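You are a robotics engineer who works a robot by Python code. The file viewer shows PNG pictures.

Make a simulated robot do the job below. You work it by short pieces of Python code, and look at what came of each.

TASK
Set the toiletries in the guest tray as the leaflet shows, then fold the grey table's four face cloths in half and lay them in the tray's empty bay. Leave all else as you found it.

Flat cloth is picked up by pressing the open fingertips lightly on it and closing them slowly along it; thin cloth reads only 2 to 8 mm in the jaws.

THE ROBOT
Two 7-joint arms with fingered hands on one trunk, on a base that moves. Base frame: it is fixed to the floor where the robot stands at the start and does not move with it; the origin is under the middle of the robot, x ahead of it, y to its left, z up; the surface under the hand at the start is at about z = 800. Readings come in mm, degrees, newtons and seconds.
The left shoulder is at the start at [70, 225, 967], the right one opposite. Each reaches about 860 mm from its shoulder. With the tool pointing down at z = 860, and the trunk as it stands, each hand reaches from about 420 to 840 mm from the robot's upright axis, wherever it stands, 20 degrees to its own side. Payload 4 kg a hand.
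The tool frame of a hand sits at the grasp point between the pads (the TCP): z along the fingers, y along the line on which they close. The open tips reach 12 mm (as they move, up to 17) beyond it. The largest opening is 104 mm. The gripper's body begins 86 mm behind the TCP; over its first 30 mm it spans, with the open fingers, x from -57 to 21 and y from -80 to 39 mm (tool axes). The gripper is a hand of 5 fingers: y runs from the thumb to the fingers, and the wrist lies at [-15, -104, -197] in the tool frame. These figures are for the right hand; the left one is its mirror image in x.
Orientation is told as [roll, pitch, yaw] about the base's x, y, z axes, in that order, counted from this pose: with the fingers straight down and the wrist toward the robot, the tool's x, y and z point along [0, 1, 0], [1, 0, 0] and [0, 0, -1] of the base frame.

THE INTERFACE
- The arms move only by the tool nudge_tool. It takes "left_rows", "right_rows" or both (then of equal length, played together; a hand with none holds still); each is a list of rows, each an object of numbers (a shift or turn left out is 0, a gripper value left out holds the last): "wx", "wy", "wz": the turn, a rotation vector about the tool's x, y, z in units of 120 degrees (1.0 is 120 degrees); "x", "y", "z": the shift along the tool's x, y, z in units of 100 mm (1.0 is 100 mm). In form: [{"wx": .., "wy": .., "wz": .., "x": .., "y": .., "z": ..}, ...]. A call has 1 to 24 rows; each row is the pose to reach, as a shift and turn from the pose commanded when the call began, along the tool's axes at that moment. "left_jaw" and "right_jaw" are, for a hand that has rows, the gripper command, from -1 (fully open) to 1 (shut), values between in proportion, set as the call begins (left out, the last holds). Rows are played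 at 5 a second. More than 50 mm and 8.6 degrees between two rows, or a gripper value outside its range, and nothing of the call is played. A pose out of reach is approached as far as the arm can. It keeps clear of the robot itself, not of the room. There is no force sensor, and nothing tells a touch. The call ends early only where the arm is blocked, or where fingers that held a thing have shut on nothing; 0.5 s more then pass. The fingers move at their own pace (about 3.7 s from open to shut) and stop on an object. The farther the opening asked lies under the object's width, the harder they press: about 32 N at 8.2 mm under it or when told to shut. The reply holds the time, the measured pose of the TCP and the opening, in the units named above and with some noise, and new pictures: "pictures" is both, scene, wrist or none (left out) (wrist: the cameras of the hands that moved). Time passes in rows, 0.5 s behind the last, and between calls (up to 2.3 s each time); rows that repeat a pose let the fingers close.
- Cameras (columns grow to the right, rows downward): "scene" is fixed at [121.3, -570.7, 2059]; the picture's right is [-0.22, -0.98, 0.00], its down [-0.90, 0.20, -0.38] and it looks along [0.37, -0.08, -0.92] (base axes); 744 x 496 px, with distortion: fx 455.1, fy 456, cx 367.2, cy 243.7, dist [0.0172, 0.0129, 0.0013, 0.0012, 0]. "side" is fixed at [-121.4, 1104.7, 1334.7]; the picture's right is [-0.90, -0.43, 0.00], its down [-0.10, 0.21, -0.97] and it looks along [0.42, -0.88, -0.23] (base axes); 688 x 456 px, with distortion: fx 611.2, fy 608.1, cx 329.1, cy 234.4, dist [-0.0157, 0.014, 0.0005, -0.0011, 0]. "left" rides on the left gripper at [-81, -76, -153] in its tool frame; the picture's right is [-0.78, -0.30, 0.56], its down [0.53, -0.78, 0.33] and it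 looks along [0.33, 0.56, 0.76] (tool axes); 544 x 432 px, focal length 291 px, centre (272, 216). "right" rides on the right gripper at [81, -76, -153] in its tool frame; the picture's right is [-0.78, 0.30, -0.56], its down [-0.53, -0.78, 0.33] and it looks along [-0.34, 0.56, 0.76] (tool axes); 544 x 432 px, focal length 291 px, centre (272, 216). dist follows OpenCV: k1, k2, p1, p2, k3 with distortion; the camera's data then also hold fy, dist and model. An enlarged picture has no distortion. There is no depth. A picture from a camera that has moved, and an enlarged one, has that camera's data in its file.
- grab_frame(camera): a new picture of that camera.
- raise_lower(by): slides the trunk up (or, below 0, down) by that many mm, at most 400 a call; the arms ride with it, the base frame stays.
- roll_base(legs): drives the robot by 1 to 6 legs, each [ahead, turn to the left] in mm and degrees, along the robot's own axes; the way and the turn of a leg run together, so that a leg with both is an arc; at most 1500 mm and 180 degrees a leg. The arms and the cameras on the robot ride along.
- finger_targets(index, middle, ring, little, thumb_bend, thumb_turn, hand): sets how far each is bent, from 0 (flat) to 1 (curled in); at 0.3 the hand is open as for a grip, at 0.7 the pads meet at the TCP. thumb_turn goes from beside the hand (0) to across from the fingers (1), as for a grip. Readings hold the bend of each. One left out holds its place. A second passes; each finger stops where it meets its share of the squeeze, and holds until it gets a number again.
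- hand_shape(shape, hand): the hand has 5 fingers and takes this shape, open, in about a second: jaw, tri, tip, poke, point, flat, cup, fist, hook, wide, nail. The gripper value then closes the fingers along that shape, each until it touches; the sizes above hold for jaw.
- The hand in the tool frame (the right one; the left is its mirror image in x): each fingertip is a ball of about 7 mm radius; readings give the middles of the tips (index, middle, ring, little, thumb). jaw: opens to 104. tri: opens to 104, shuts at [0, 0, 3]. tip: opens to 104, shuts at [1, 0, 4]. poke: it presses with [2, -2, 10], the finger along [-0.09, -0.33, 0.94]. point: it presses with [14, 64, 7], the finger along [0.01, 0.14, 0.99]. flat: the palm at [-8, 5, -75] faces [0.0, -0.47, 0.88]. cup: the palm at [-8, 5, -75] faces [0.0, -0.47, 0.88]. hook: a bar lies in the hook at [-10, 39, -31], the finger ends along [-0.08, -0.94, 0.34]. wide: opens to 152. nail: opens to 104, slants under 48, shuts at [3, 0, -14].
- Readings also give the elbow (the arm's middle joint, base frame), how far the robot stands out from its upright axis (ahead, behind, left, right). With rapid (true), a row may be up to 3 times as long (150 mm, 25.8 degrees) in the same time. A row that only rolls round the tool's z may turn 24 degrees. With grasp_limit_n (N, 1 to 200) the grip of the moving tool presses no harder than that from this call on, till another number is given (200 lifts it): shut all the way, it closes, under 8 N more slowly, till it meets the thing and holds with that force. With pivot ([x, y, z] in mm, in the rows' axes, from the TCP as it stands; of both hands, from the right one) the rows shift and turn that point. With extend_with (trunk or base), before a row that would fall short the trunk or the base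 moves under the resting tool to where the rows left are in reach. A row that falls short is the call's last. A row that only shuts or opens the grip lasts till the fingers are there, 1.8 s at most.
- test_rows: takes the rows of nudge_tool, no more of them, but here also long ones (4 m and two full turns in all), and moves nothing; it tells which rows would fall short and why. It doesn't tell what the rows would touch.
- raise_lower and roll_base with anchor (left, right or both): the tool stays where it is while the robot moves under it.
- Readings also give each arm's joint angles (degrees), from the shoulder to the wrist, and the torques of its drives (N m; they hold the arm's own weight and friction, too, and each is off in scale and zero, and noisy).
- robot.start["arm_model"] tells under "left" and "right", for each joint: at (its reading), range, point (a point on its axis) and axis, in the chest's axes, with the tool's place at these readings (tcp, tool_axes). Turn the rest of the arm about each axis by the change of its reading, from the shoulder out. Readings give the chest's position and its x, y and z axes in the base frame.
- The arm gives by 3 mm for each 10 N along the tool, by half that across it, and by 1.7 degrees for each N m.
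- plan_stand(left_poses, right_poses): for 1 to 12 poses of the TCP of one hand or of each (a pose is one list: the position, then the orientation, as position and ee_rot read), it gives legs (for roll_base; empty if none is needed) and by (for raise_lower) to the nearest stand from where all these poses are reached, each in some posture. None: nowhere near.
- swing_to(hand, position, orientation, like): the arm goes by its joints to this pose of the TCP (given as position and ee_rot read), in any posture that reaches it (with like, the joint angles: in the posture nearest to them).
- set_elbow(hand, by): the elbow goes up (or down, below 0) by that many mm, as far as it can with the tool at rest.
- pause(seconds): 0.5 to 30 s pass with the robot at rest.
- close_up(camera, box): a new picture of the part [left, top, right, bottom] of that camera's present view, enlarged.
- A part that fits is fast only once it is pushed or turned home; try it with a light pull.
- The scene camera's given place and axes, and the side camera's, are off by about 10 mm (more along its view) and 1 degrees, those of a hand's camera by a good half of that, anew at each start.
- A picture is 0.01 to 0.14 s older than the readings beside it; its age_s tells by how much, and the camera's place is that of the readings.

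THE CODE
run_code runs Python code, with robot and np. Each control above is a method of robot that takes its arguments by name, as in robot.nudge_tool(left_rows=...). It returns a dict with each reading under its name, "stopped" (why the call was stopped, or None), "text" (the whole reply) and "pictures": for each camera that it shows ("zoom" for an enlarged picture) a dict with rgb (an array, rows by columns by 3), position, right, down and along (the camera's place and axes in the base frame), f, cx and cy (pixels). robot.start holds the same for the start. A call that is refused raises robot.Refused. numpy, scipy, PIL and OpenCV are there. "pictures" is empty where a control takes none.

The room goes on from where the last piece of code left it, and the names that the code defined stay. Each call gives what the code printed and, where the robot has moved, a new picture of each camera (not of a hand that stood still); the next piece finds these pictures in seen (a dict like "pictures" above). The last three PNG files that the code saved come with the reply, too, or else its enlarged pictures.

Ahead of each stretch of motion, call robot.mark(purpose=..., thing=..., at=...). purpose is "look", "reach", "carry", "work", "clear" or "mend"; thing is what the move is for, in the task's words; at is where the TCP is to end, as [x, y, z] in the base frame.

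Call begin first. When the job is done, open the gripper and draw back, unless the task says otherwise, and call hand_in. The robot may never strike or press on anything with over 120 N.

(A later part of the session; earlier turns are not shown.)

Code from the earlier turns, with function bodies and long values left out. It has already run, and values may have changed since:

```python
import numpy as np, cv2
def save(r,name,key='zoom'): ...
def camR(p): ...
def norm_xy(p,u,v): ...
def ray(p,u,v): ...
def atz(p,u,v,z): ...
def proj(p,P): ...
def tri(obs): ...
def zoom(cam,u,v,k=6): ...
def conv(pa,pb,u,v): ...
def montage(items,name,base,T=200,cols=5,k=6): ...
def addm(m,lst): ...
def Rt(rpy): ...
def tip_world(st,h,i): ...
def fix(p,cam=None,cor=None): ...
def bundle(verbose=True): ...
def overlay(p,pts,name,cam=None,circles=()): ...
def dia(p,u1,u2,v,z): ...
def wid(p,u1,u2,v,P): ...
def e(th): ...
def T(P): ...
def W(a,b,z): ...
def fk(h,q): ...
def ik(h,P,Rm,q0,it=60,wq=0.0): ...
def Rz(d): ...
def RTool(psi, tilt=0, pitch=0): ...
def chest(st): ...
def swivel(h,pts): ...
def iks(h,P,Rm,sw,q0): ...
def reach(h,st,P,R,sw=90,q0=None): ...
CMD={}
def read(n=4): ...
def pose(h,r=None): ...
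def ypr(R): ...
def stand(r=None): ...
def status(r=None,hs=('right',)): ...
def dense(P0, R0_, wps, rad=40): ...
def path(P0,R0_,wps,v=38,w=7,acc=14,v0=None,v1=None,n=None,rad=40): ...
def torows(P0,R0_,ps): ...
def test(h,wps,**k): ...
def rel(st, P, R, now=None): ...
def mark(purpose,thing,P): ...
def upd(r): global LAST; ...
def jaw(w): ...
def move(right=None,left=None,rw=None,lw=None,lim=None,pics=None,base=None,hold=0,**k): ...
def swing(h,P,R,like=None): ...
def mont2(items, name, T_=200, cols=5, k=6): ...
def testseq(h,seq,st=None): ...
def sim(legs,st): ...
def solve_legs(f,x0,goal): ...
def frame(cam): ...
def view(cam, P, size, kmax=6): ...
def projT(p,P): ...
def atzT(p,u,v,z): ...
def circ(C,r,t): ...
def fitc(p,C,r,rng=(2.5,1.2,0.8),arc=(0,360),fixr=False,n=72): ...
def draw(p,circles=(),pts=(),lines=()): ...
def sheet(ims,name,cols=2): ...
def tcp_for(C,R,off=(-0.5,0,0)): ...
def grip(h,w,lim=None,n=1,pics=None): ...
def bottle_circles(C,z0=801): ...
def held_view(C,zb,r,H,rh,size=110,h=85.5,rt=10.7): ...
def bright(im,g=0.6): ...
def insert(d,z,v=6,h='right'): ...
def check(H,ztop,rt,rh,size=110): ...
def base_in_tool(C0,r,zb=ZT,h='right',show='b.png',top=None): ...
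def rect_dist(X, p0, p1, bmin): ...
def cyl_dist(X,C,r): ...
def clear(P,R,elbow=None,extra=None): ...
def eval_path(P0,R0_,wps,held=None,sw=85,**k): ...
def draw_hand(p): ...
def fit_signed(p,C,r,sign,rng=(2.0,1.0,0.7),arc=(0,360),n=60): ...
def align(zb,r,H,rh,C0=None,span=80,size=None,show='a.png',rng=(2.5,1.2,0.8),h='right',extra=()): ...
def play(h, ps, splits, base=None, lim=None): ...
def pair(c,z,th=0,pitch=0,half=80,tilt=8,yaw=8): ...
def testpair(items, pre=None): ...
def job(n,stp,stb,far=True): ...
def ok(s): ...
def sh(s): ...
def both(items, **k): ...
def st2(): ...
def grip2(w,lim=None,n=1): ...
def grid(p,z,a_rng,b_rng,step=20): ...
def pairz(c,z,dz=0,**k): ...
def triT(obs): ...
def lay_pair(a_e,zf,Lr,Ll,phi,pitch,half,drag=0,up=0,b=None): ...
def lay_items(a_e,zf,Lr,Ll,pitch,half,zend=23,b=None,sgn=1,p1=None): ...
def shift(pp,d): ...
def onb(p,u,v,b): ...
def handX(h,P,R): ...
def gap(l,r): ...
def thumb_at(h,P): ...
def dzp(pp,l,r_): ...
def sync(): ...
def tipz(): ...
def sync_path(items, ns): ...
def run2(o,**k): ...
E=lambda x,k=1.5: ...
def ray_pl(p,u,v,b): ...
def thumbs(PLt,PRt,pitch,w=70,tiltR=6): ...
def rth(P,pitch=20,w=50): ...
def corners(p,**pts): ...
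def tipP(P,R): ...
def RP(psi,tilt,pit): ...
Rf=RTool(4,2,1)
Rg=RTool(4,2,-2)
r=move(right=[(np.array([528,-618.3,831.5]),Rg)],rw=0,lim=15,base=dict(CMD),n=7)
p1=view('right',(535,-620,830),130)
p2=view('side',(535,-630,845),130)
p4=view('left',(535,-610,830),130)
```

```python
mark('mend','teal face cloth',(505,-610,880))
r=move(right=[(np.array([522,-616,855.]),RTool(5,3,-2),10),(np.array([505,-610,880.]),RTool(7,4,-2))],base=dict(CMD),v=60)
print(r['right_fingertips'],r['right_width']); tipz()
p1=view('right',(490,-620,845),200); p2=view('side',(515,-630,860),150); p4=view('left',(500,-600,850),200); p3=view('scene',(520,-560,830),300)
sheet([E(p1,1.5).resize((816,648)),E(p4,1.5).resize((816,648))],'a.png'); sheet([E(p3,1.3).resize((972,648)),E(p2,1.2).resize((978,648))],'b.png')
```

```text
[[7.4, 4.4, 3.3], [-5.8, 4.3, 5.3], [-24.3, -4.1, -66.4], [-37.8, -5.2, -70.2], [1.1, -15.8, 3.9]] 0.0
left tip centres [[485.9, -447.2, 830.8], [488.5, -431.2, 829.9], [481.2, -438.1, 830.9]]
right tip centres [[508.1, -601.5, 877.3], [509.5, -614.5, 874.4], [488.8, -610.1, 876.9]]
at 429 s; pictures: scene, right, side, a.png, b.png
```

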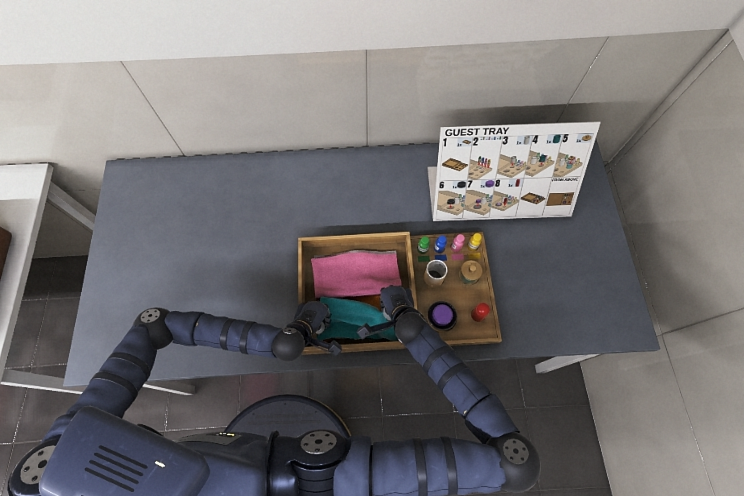

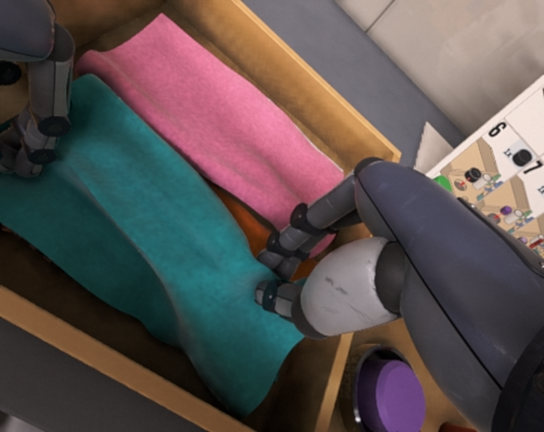

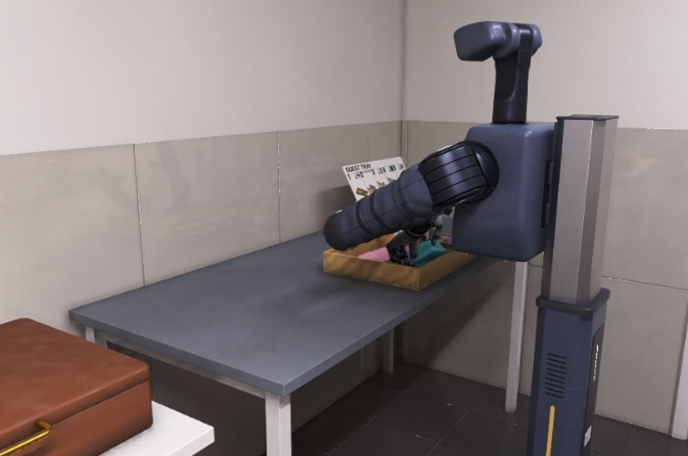

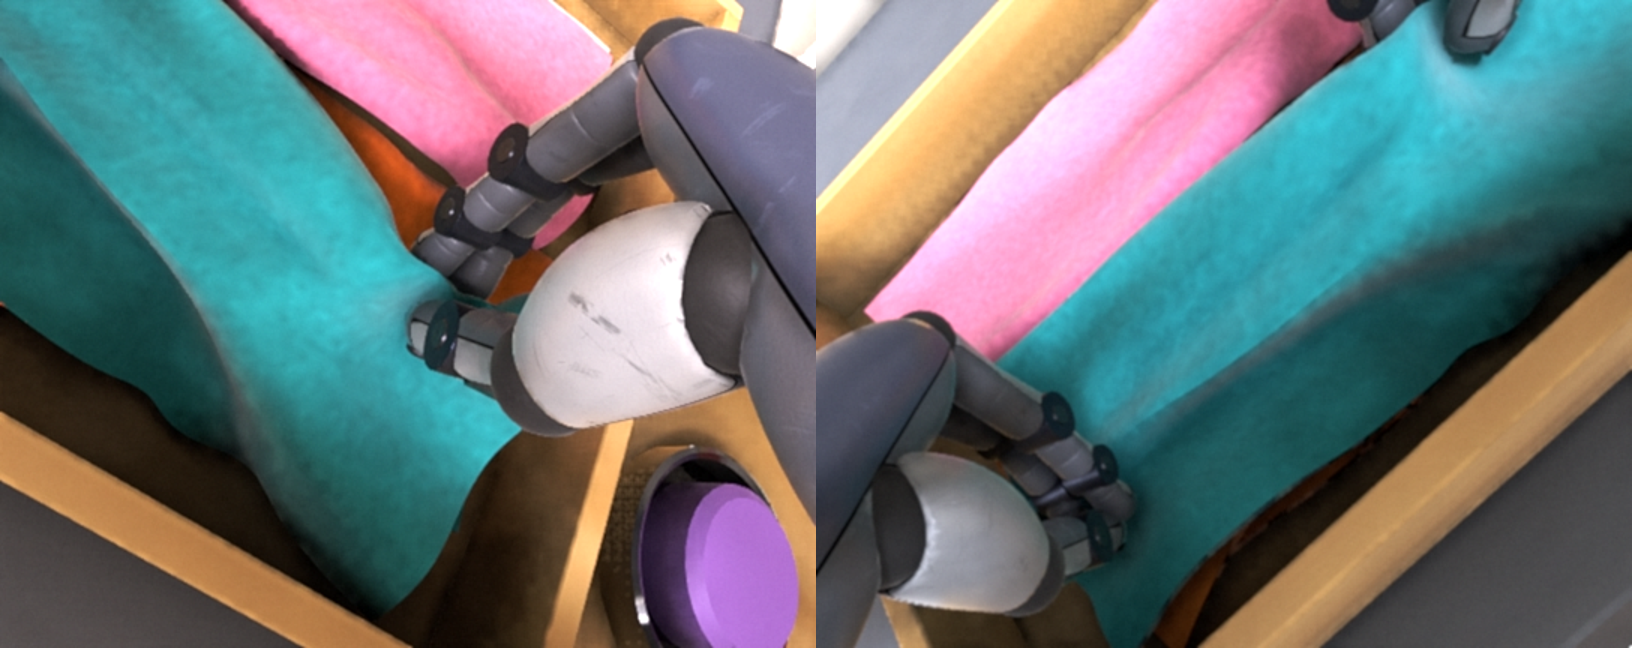

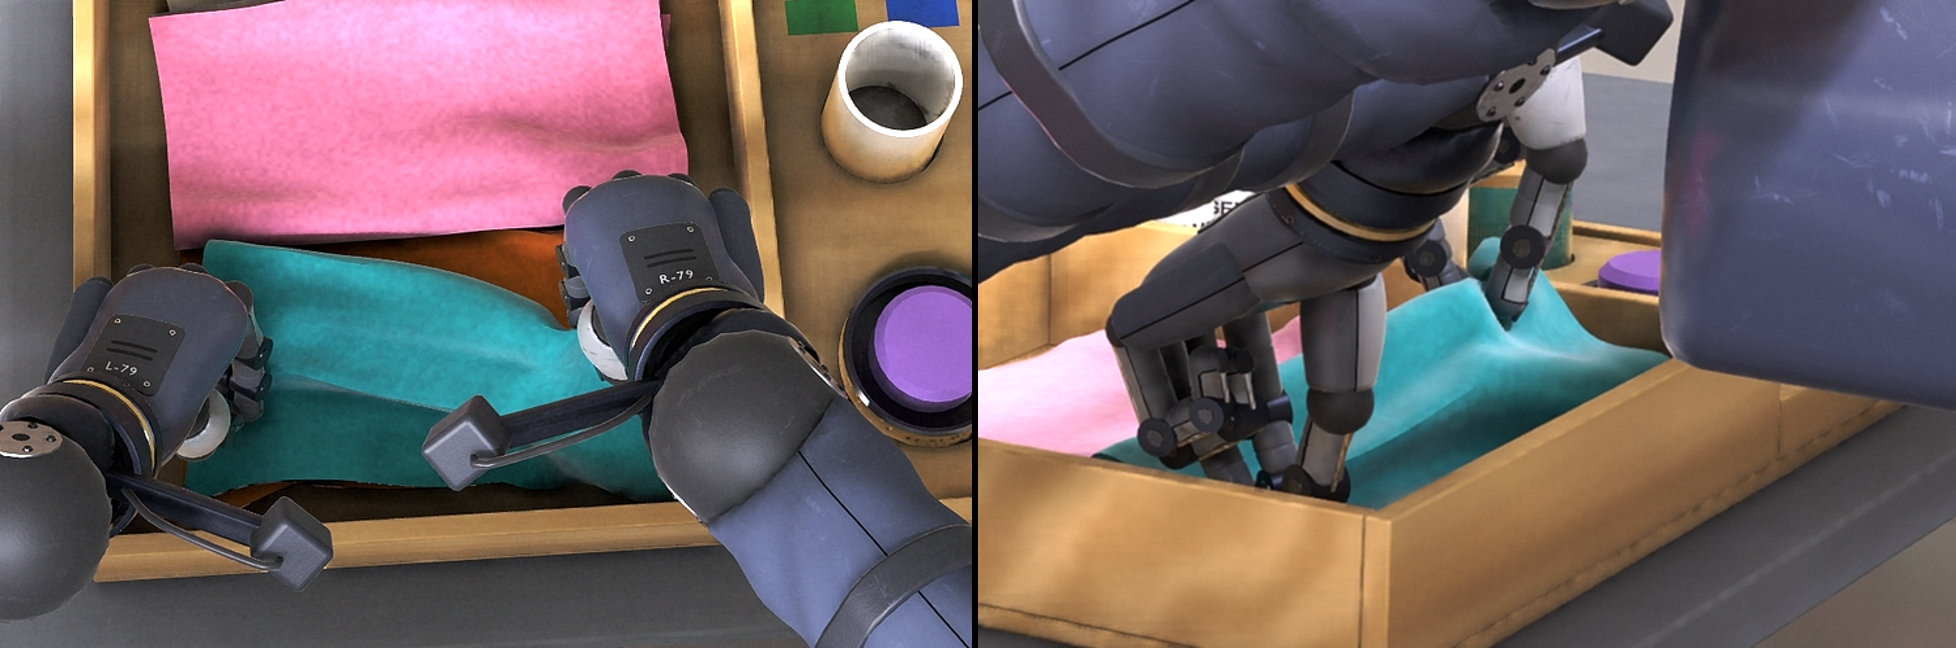

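```python
mark('mend','teal face cloth',(488,-592,932))
print(gap(CMD['left'],(np.array([488,-592,932.]),RTool(8,8,4))))
r=move(right=[(np.array([488,-592,932.]),RTool(8,8,4))],base=dict(CMD),v=70)
print(r['right_fingertips'],r['right_width']); tipz()
p1=view('right',(470,-610,860),220); p2=view('side',(495,-630,880),180); p4=view('left',(480,-590,860),220); p3=view('scene',(520,-560,830),300)
sheet([E(p1,1.5).resize((816,648)),E(p4,1.5).resize((816,648))],'a.png'); sheet([E(p3,1.3).resize((972,648)),E(p2,1.2).resize((978,648))],'b.png')
```

```text
71.311876998678
[[7.8, 4.9, 3.7], [-5.8, 4.3, 5.3], [-24.3, -4.1, -66.4], [-37.8, -5.2, -70.2], [1.4, -14.0, 3.5]] 0.0
left tip centres [[485.9, -447.2, 830.9], [488.5, -431.2, 830.0], [481.2, -438.1, 831.0]]
right tip centres [[491.7, -582.4, 930.2], [493.0, -595.6, 926.6], [473.8, -591.2, 928.1]]
at 431 s; pictures: scene, right, side, a.png, b.png
```

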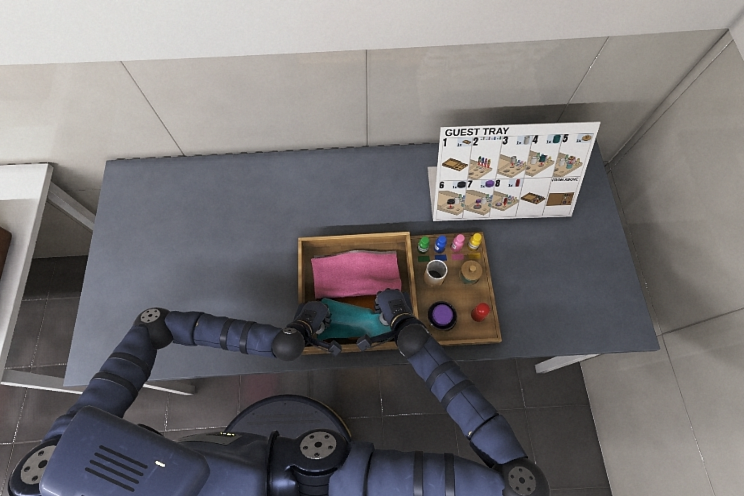

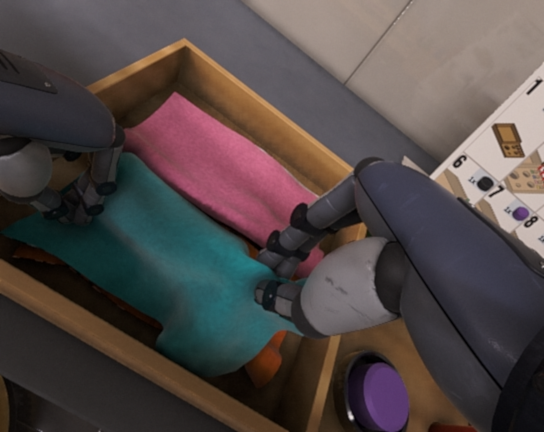

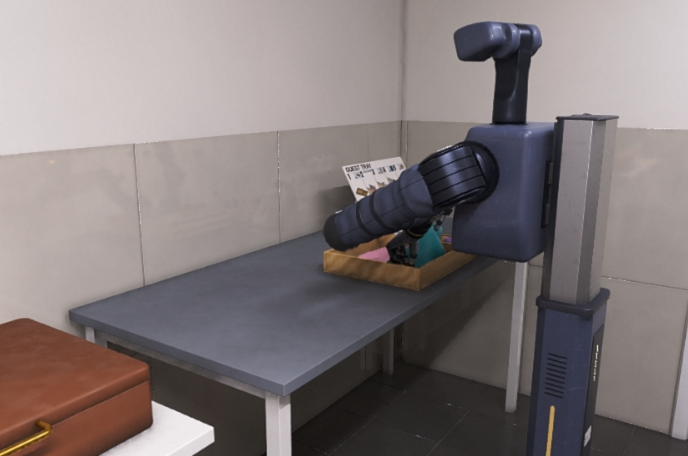

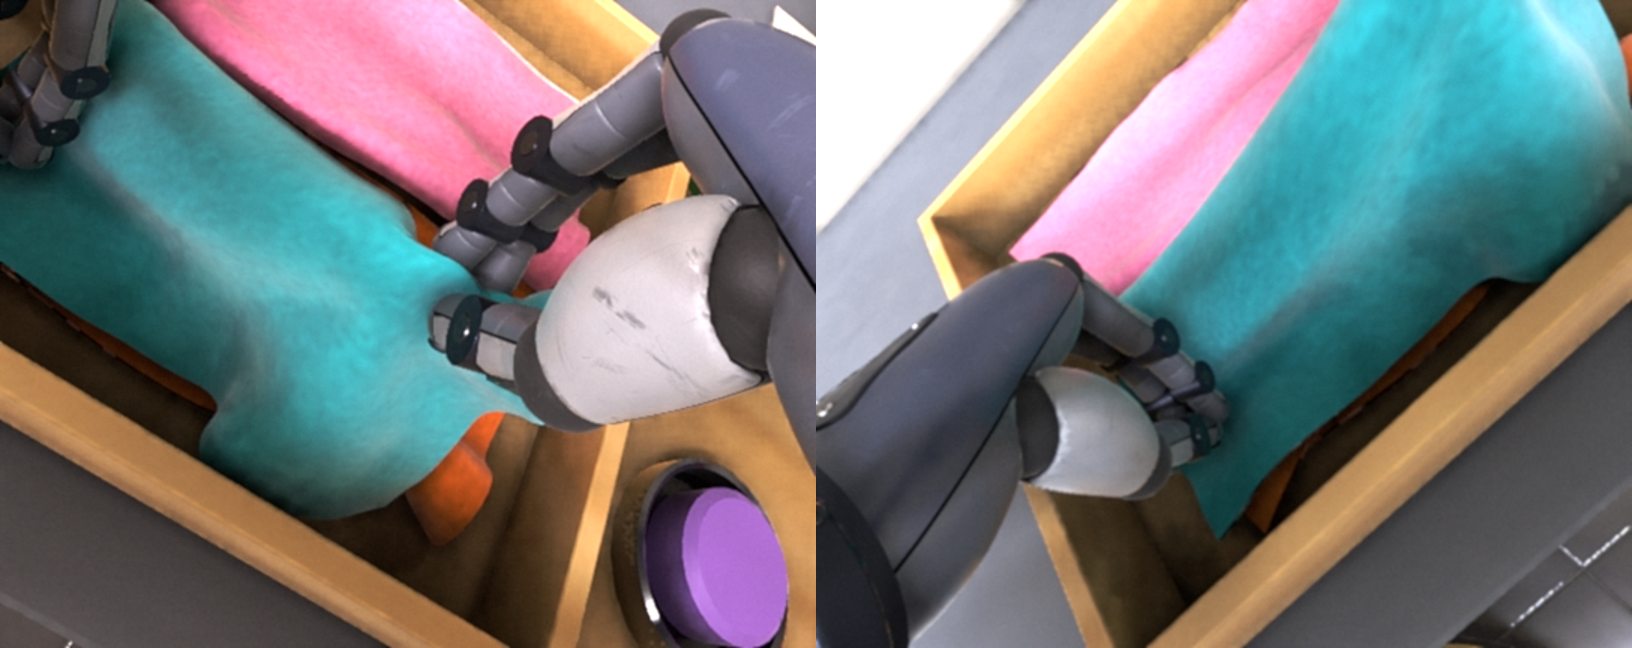

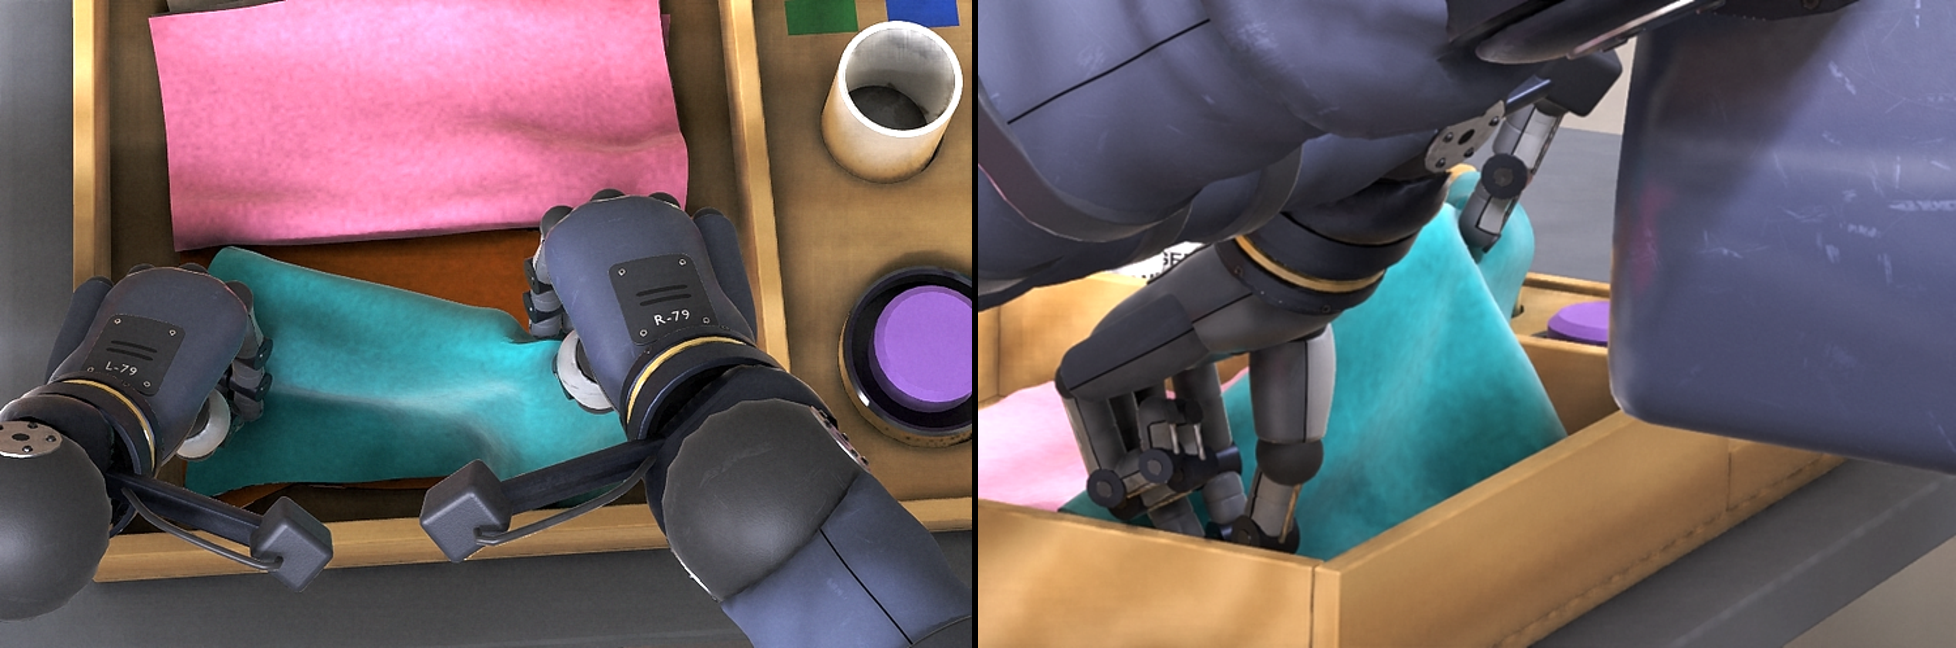

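```python
q1=view('right',(470,-640,825),110); E(q1,1.9).resize((1088,864)).save('a.png')
q2=view('left',(450,-600,840),150); E(q2,1.7).resize((1088,864)).save('b.png')
```

```text
at 431 s; pictures: a.png, b.png
```

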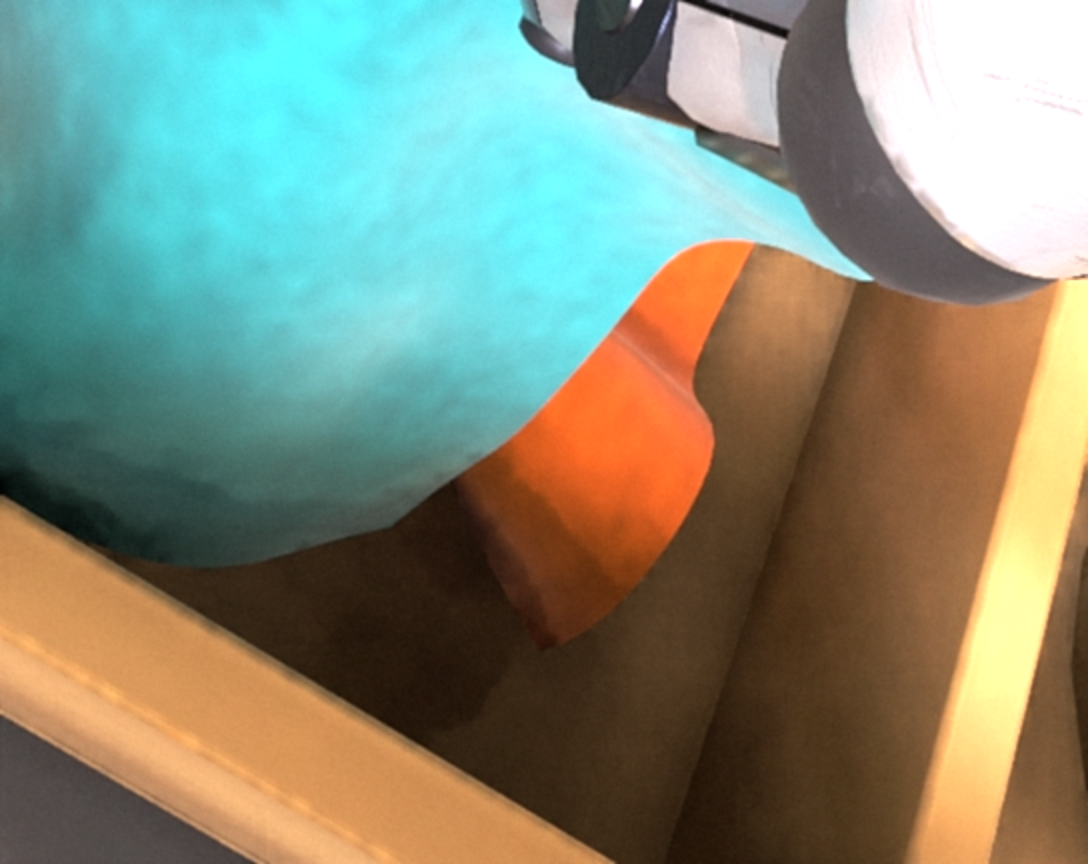

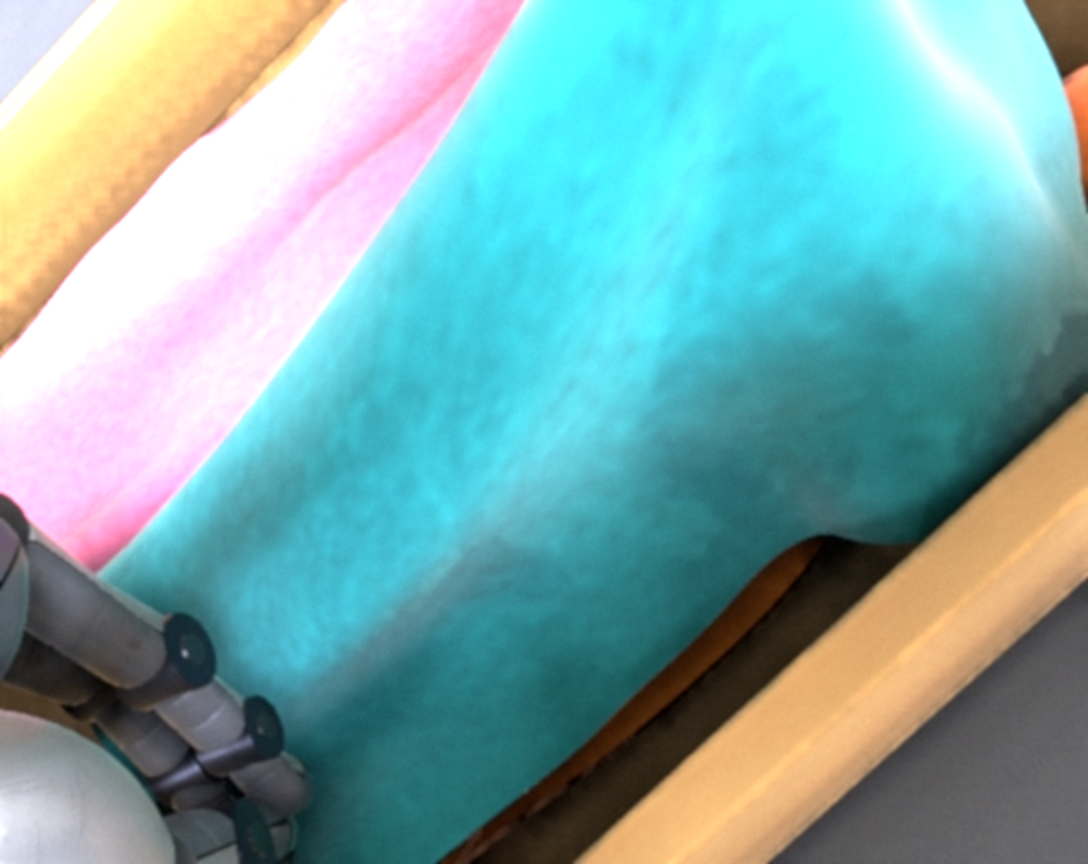

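```python
mark('mend','teal face cloth',(543,-618,842))
r=move(right=[(np.array([505,-607,905.]),RTool(8,6,4),20),(np.array([528,-616,870.]),RTool(8,4,4),20),(np.array([543,-618,843.]),RTool(8,3,4))],base=dict(CMD),v=60)
print(r['right_fingertips'],r['right_width']); tipz()
p1=view('right',(490,-620,835),200); p2=view('side',(515,-630,850),150); p4=view('left',(500,-590,835),200); p3=view('scene',(520,-560,830),300)
sheet([E(p1,1.5).resize((816,648)),E(p4,1.5).resize((816,648))],'a.png'); sheet([E(p3,1.3).resize((972,648)),E(p2,1.2).resize((978,648))],'b.png')
```

```text
[[7.8, 4.9, 3.7], [-5.8, 4.3, 5.3], [-24.3, -4.1, -66.4], [-37.8, -5.2, -70.2], [1.4, -14.0, 3.5]] 0.0
left tip centres [[485.9, -447.1, 830.8], [488.5, -431.1, 829.9], [481.2, -438.0, 830.9]]
right tip centres [[547.0, -608.6, 839.7], [548.4, -622.0, 837.3], [529.2, -617.6, 838.2]]
at 432 s; pictures: scene, right, side, a.png, b.png
```

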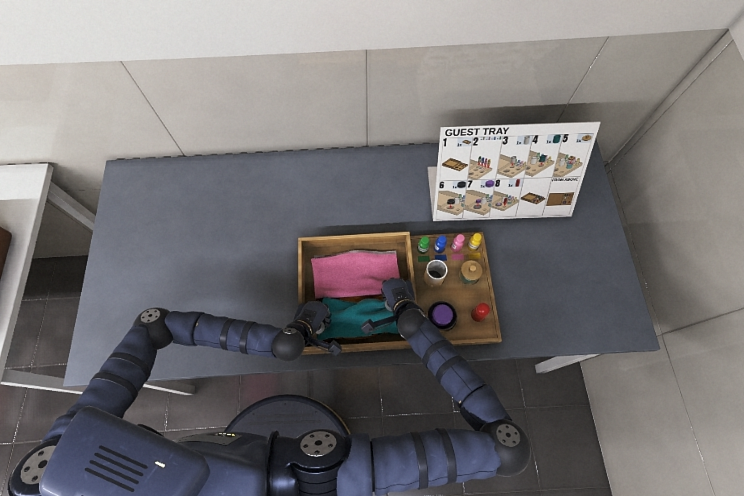

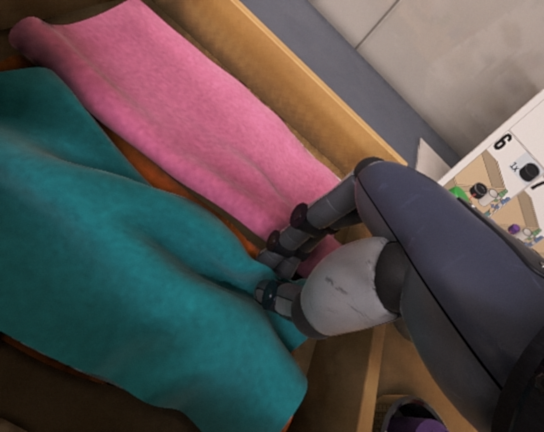

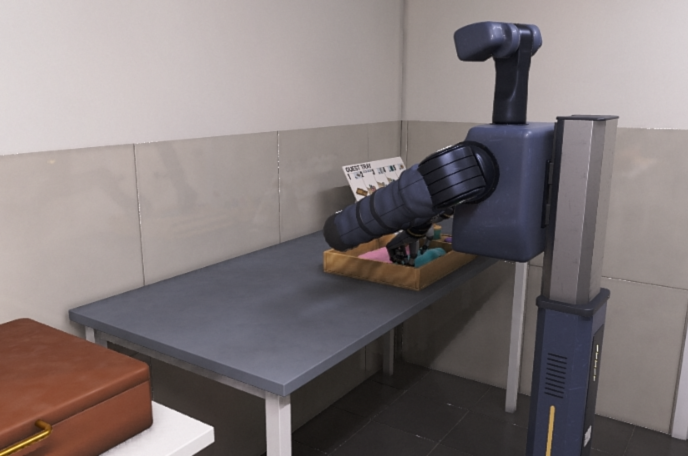

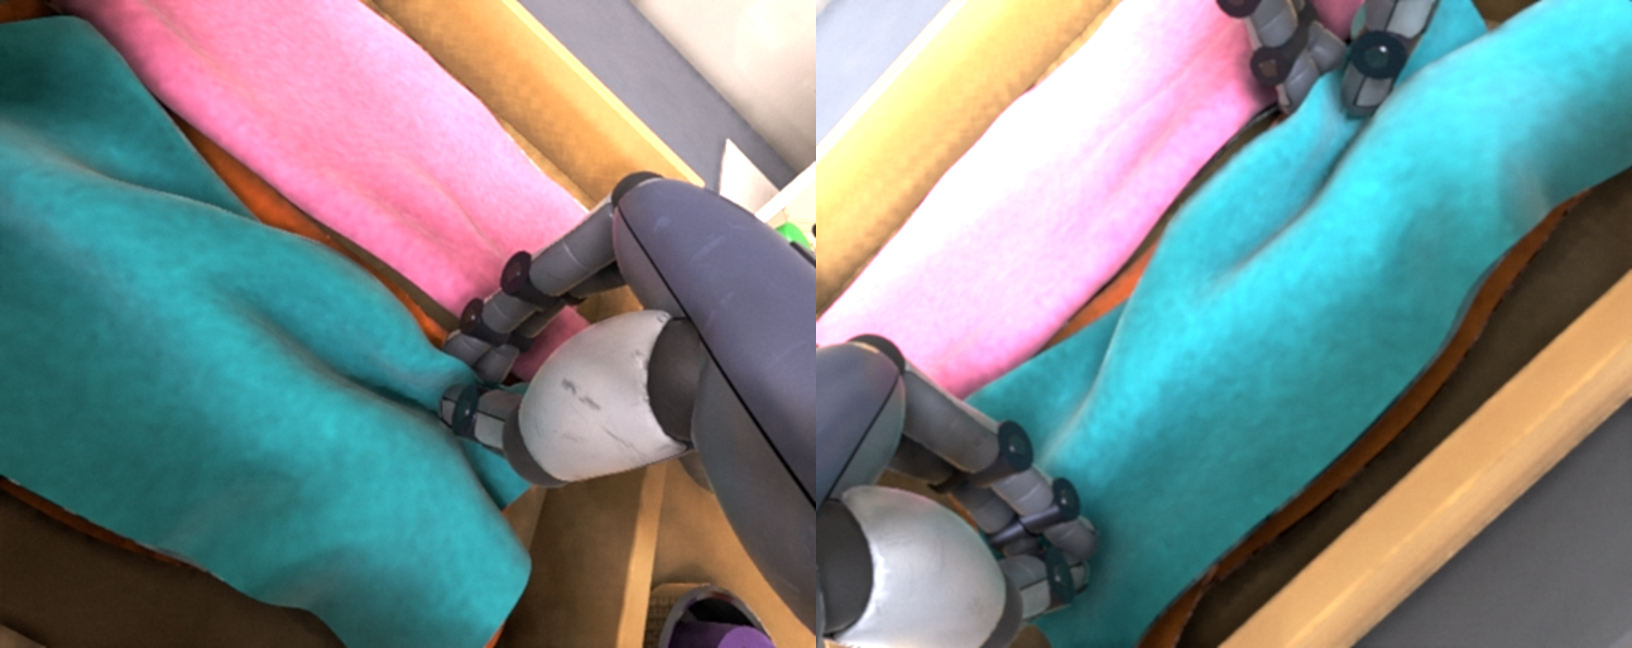

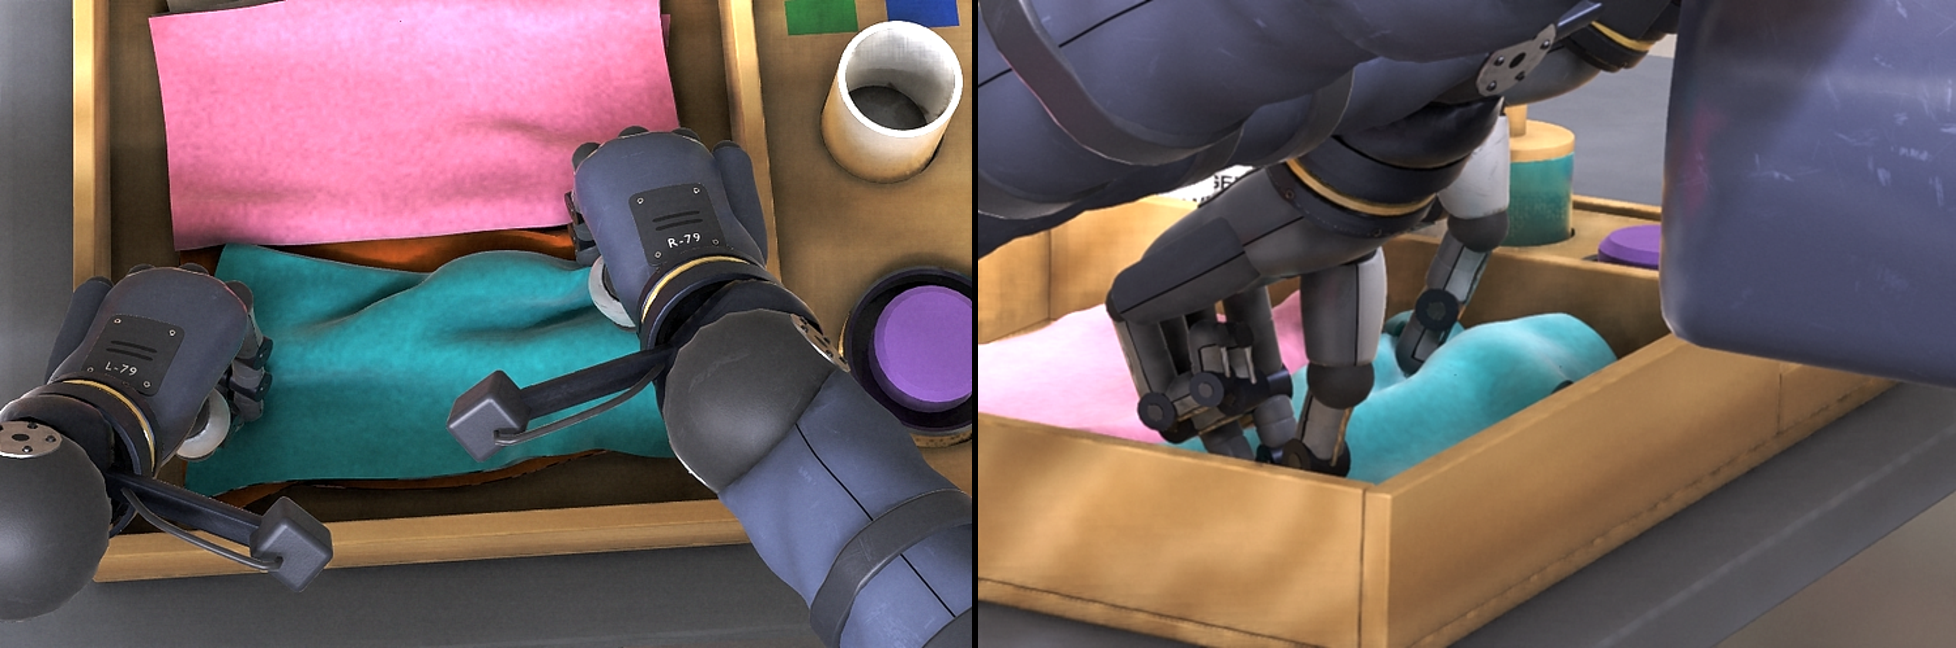

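```python
mark('clear','teal face cloth',(490,-640,905))
r=move(right=[(np.array([542,-618,846.]),RTool(8,3,4))],rw=28,base=dict(CMD),n=4)
print(r['right_fingertips'])
Lp=(np.array([520,-440,900.]),RTool(-12,-6,0))
o={'left':[(CMD['left'][0]+np.array([0,0,30.]),CMD['left'][1],15),Lp],'right':[(np.array([540,-618,880.]),RTool(12,3,4),15),(np.array([515,-635,905.]),RTool(50,3,2),20),(np.array([490,-655,905.]),RTool(90,3,2))]}
r=move(right=o['right'],left=o['left'],base=dict(CMD),v=90)
p1=view('right',(500,-660,830),130); p2=view('side',(515,-630,850),150); p4=view('left',(500,-560,835),260); p3=view('scene',(520,-560,830),300)
E(p1,1.9).resize((1088,864)).save('a.png'); sheet([E(p3,1.3).resize((972,648)),E(p2,1.2).resize((978,648))],'b.png'); E(p4,1.5).resize((1088,864)).save('c.png')
```

```text
[[9.6, 21.5, 4.0], [-8.8, 21.1, 3.9], [-25.7, -6.4, -54.4], [-36.6, -7.7, -61.7], [-0.2, -23.2, 2.9]]
at 438 s; pictures: scene, right, left, side, a.png, b.png, c.png
```

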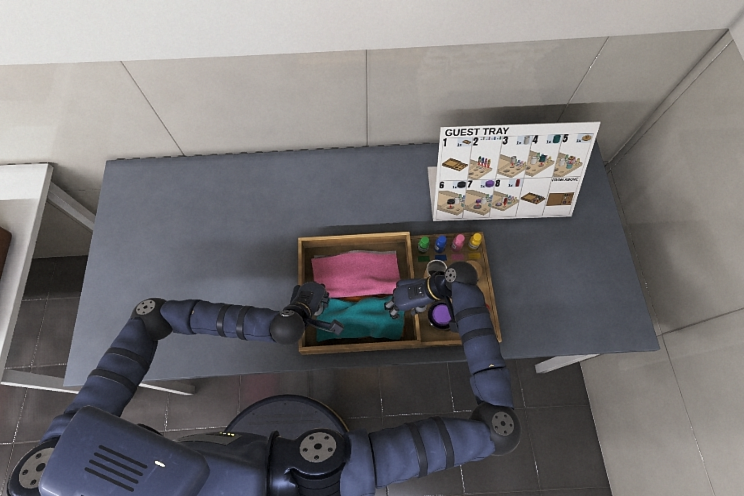

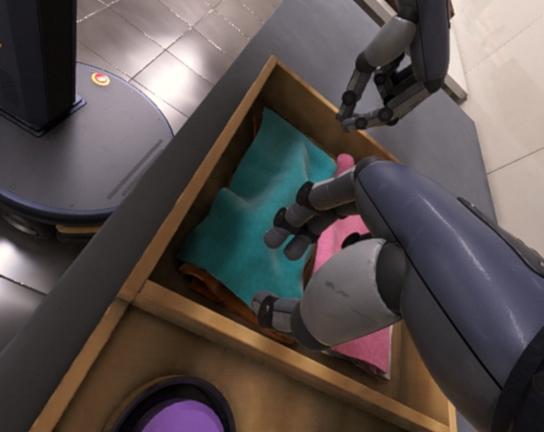

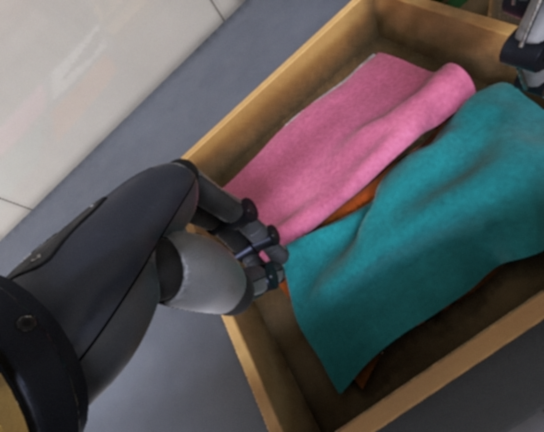

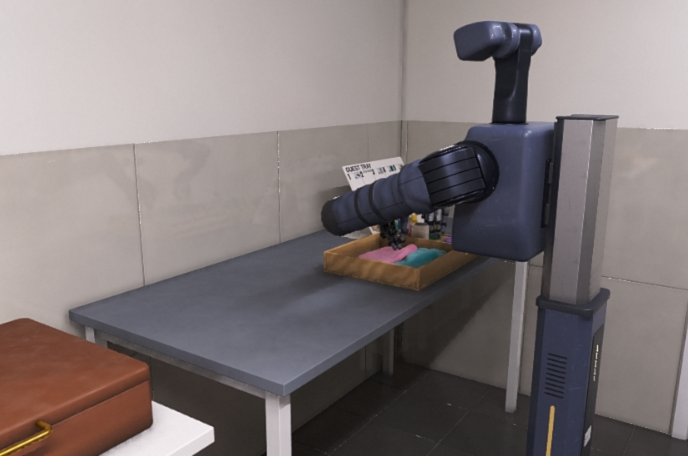

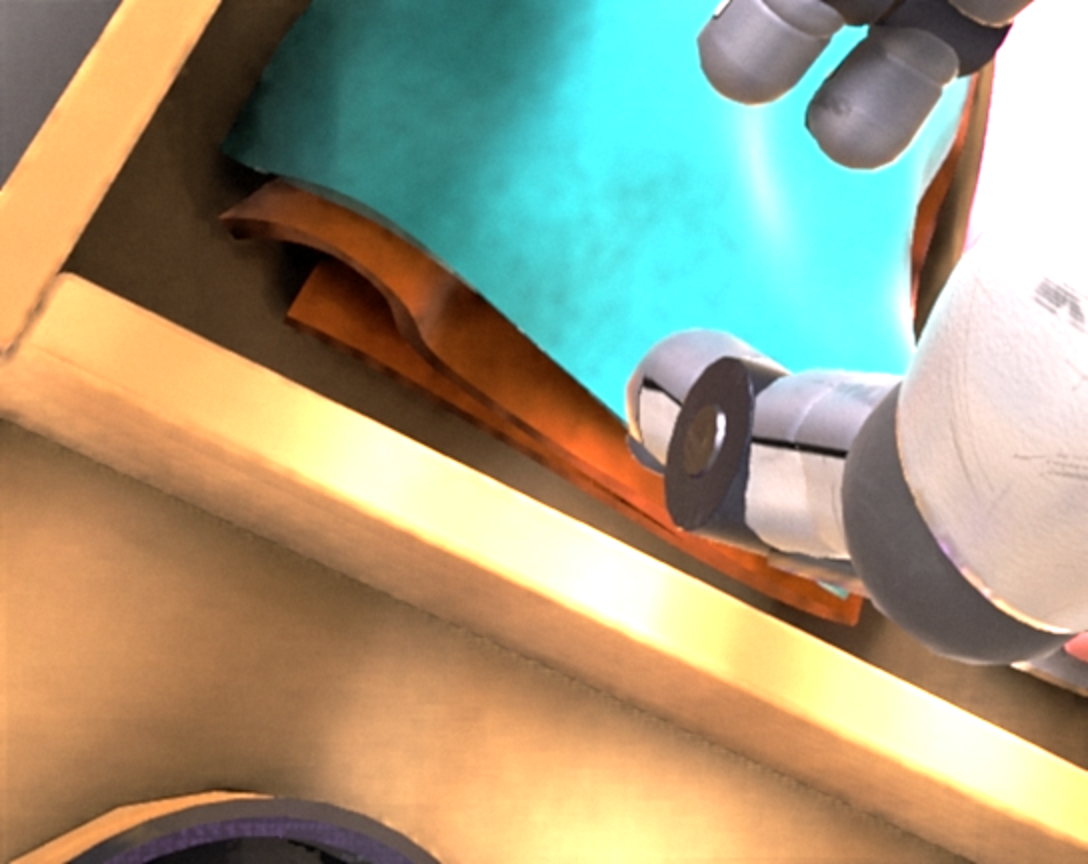

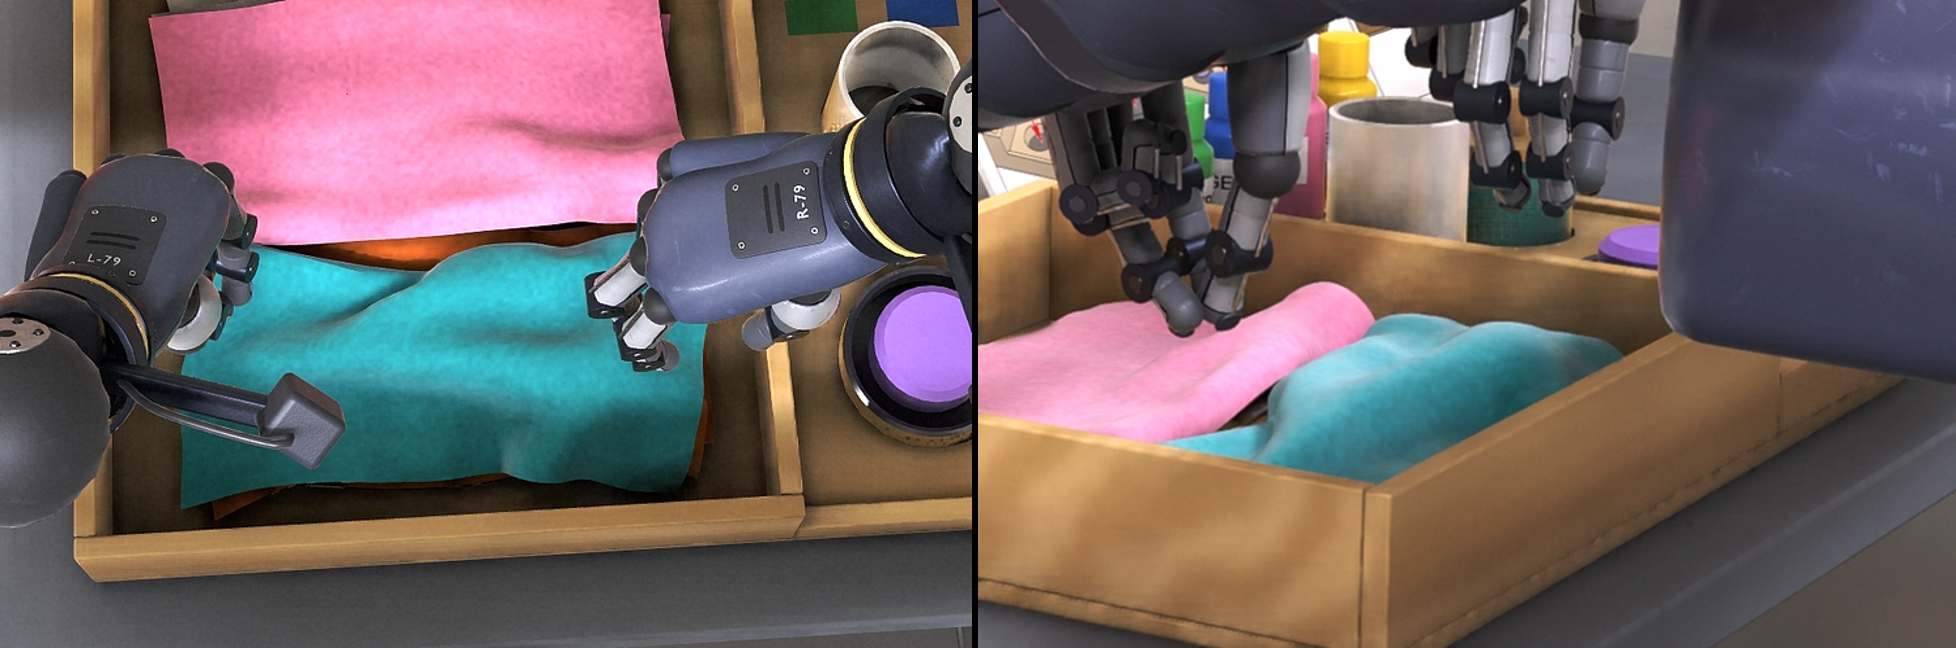

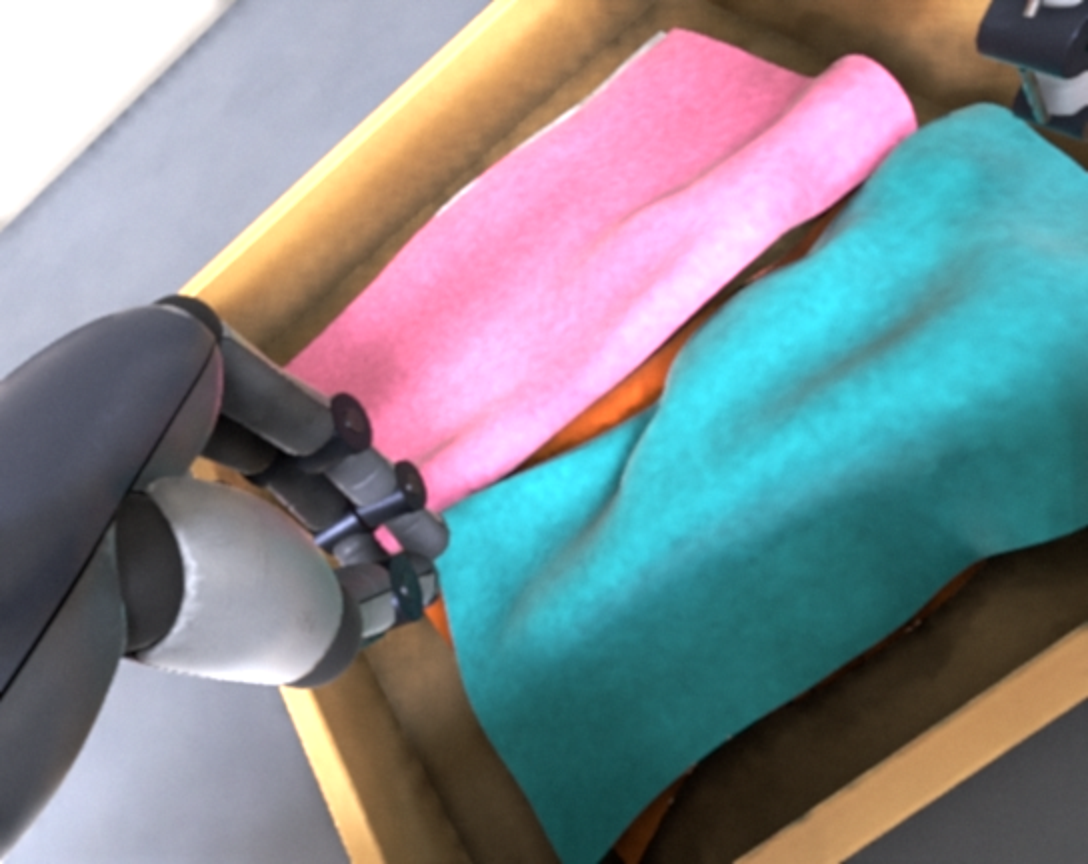

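```python
q1=view('right',(470,-630,825),90); q2=view('right',(470,-530,825),150); q3=view('side',(500,-590,840),80); q4=view('scene',(490,-600,825),150); q5=view('left',(460,-560,825),130)
sheet([E(q1,2.3).resize((952,756)),E(q2,2.0).resize((952,756))],'a.png'); sheet([E(q4,1.7).resize((972,648)),E(q3,1.4).resize((978,648))],'b.png'); E(q5,2.0).resize((1088,864)).save('c.png')
```

```text
at 438 s; pictures: a.png, b.png, c.png
```

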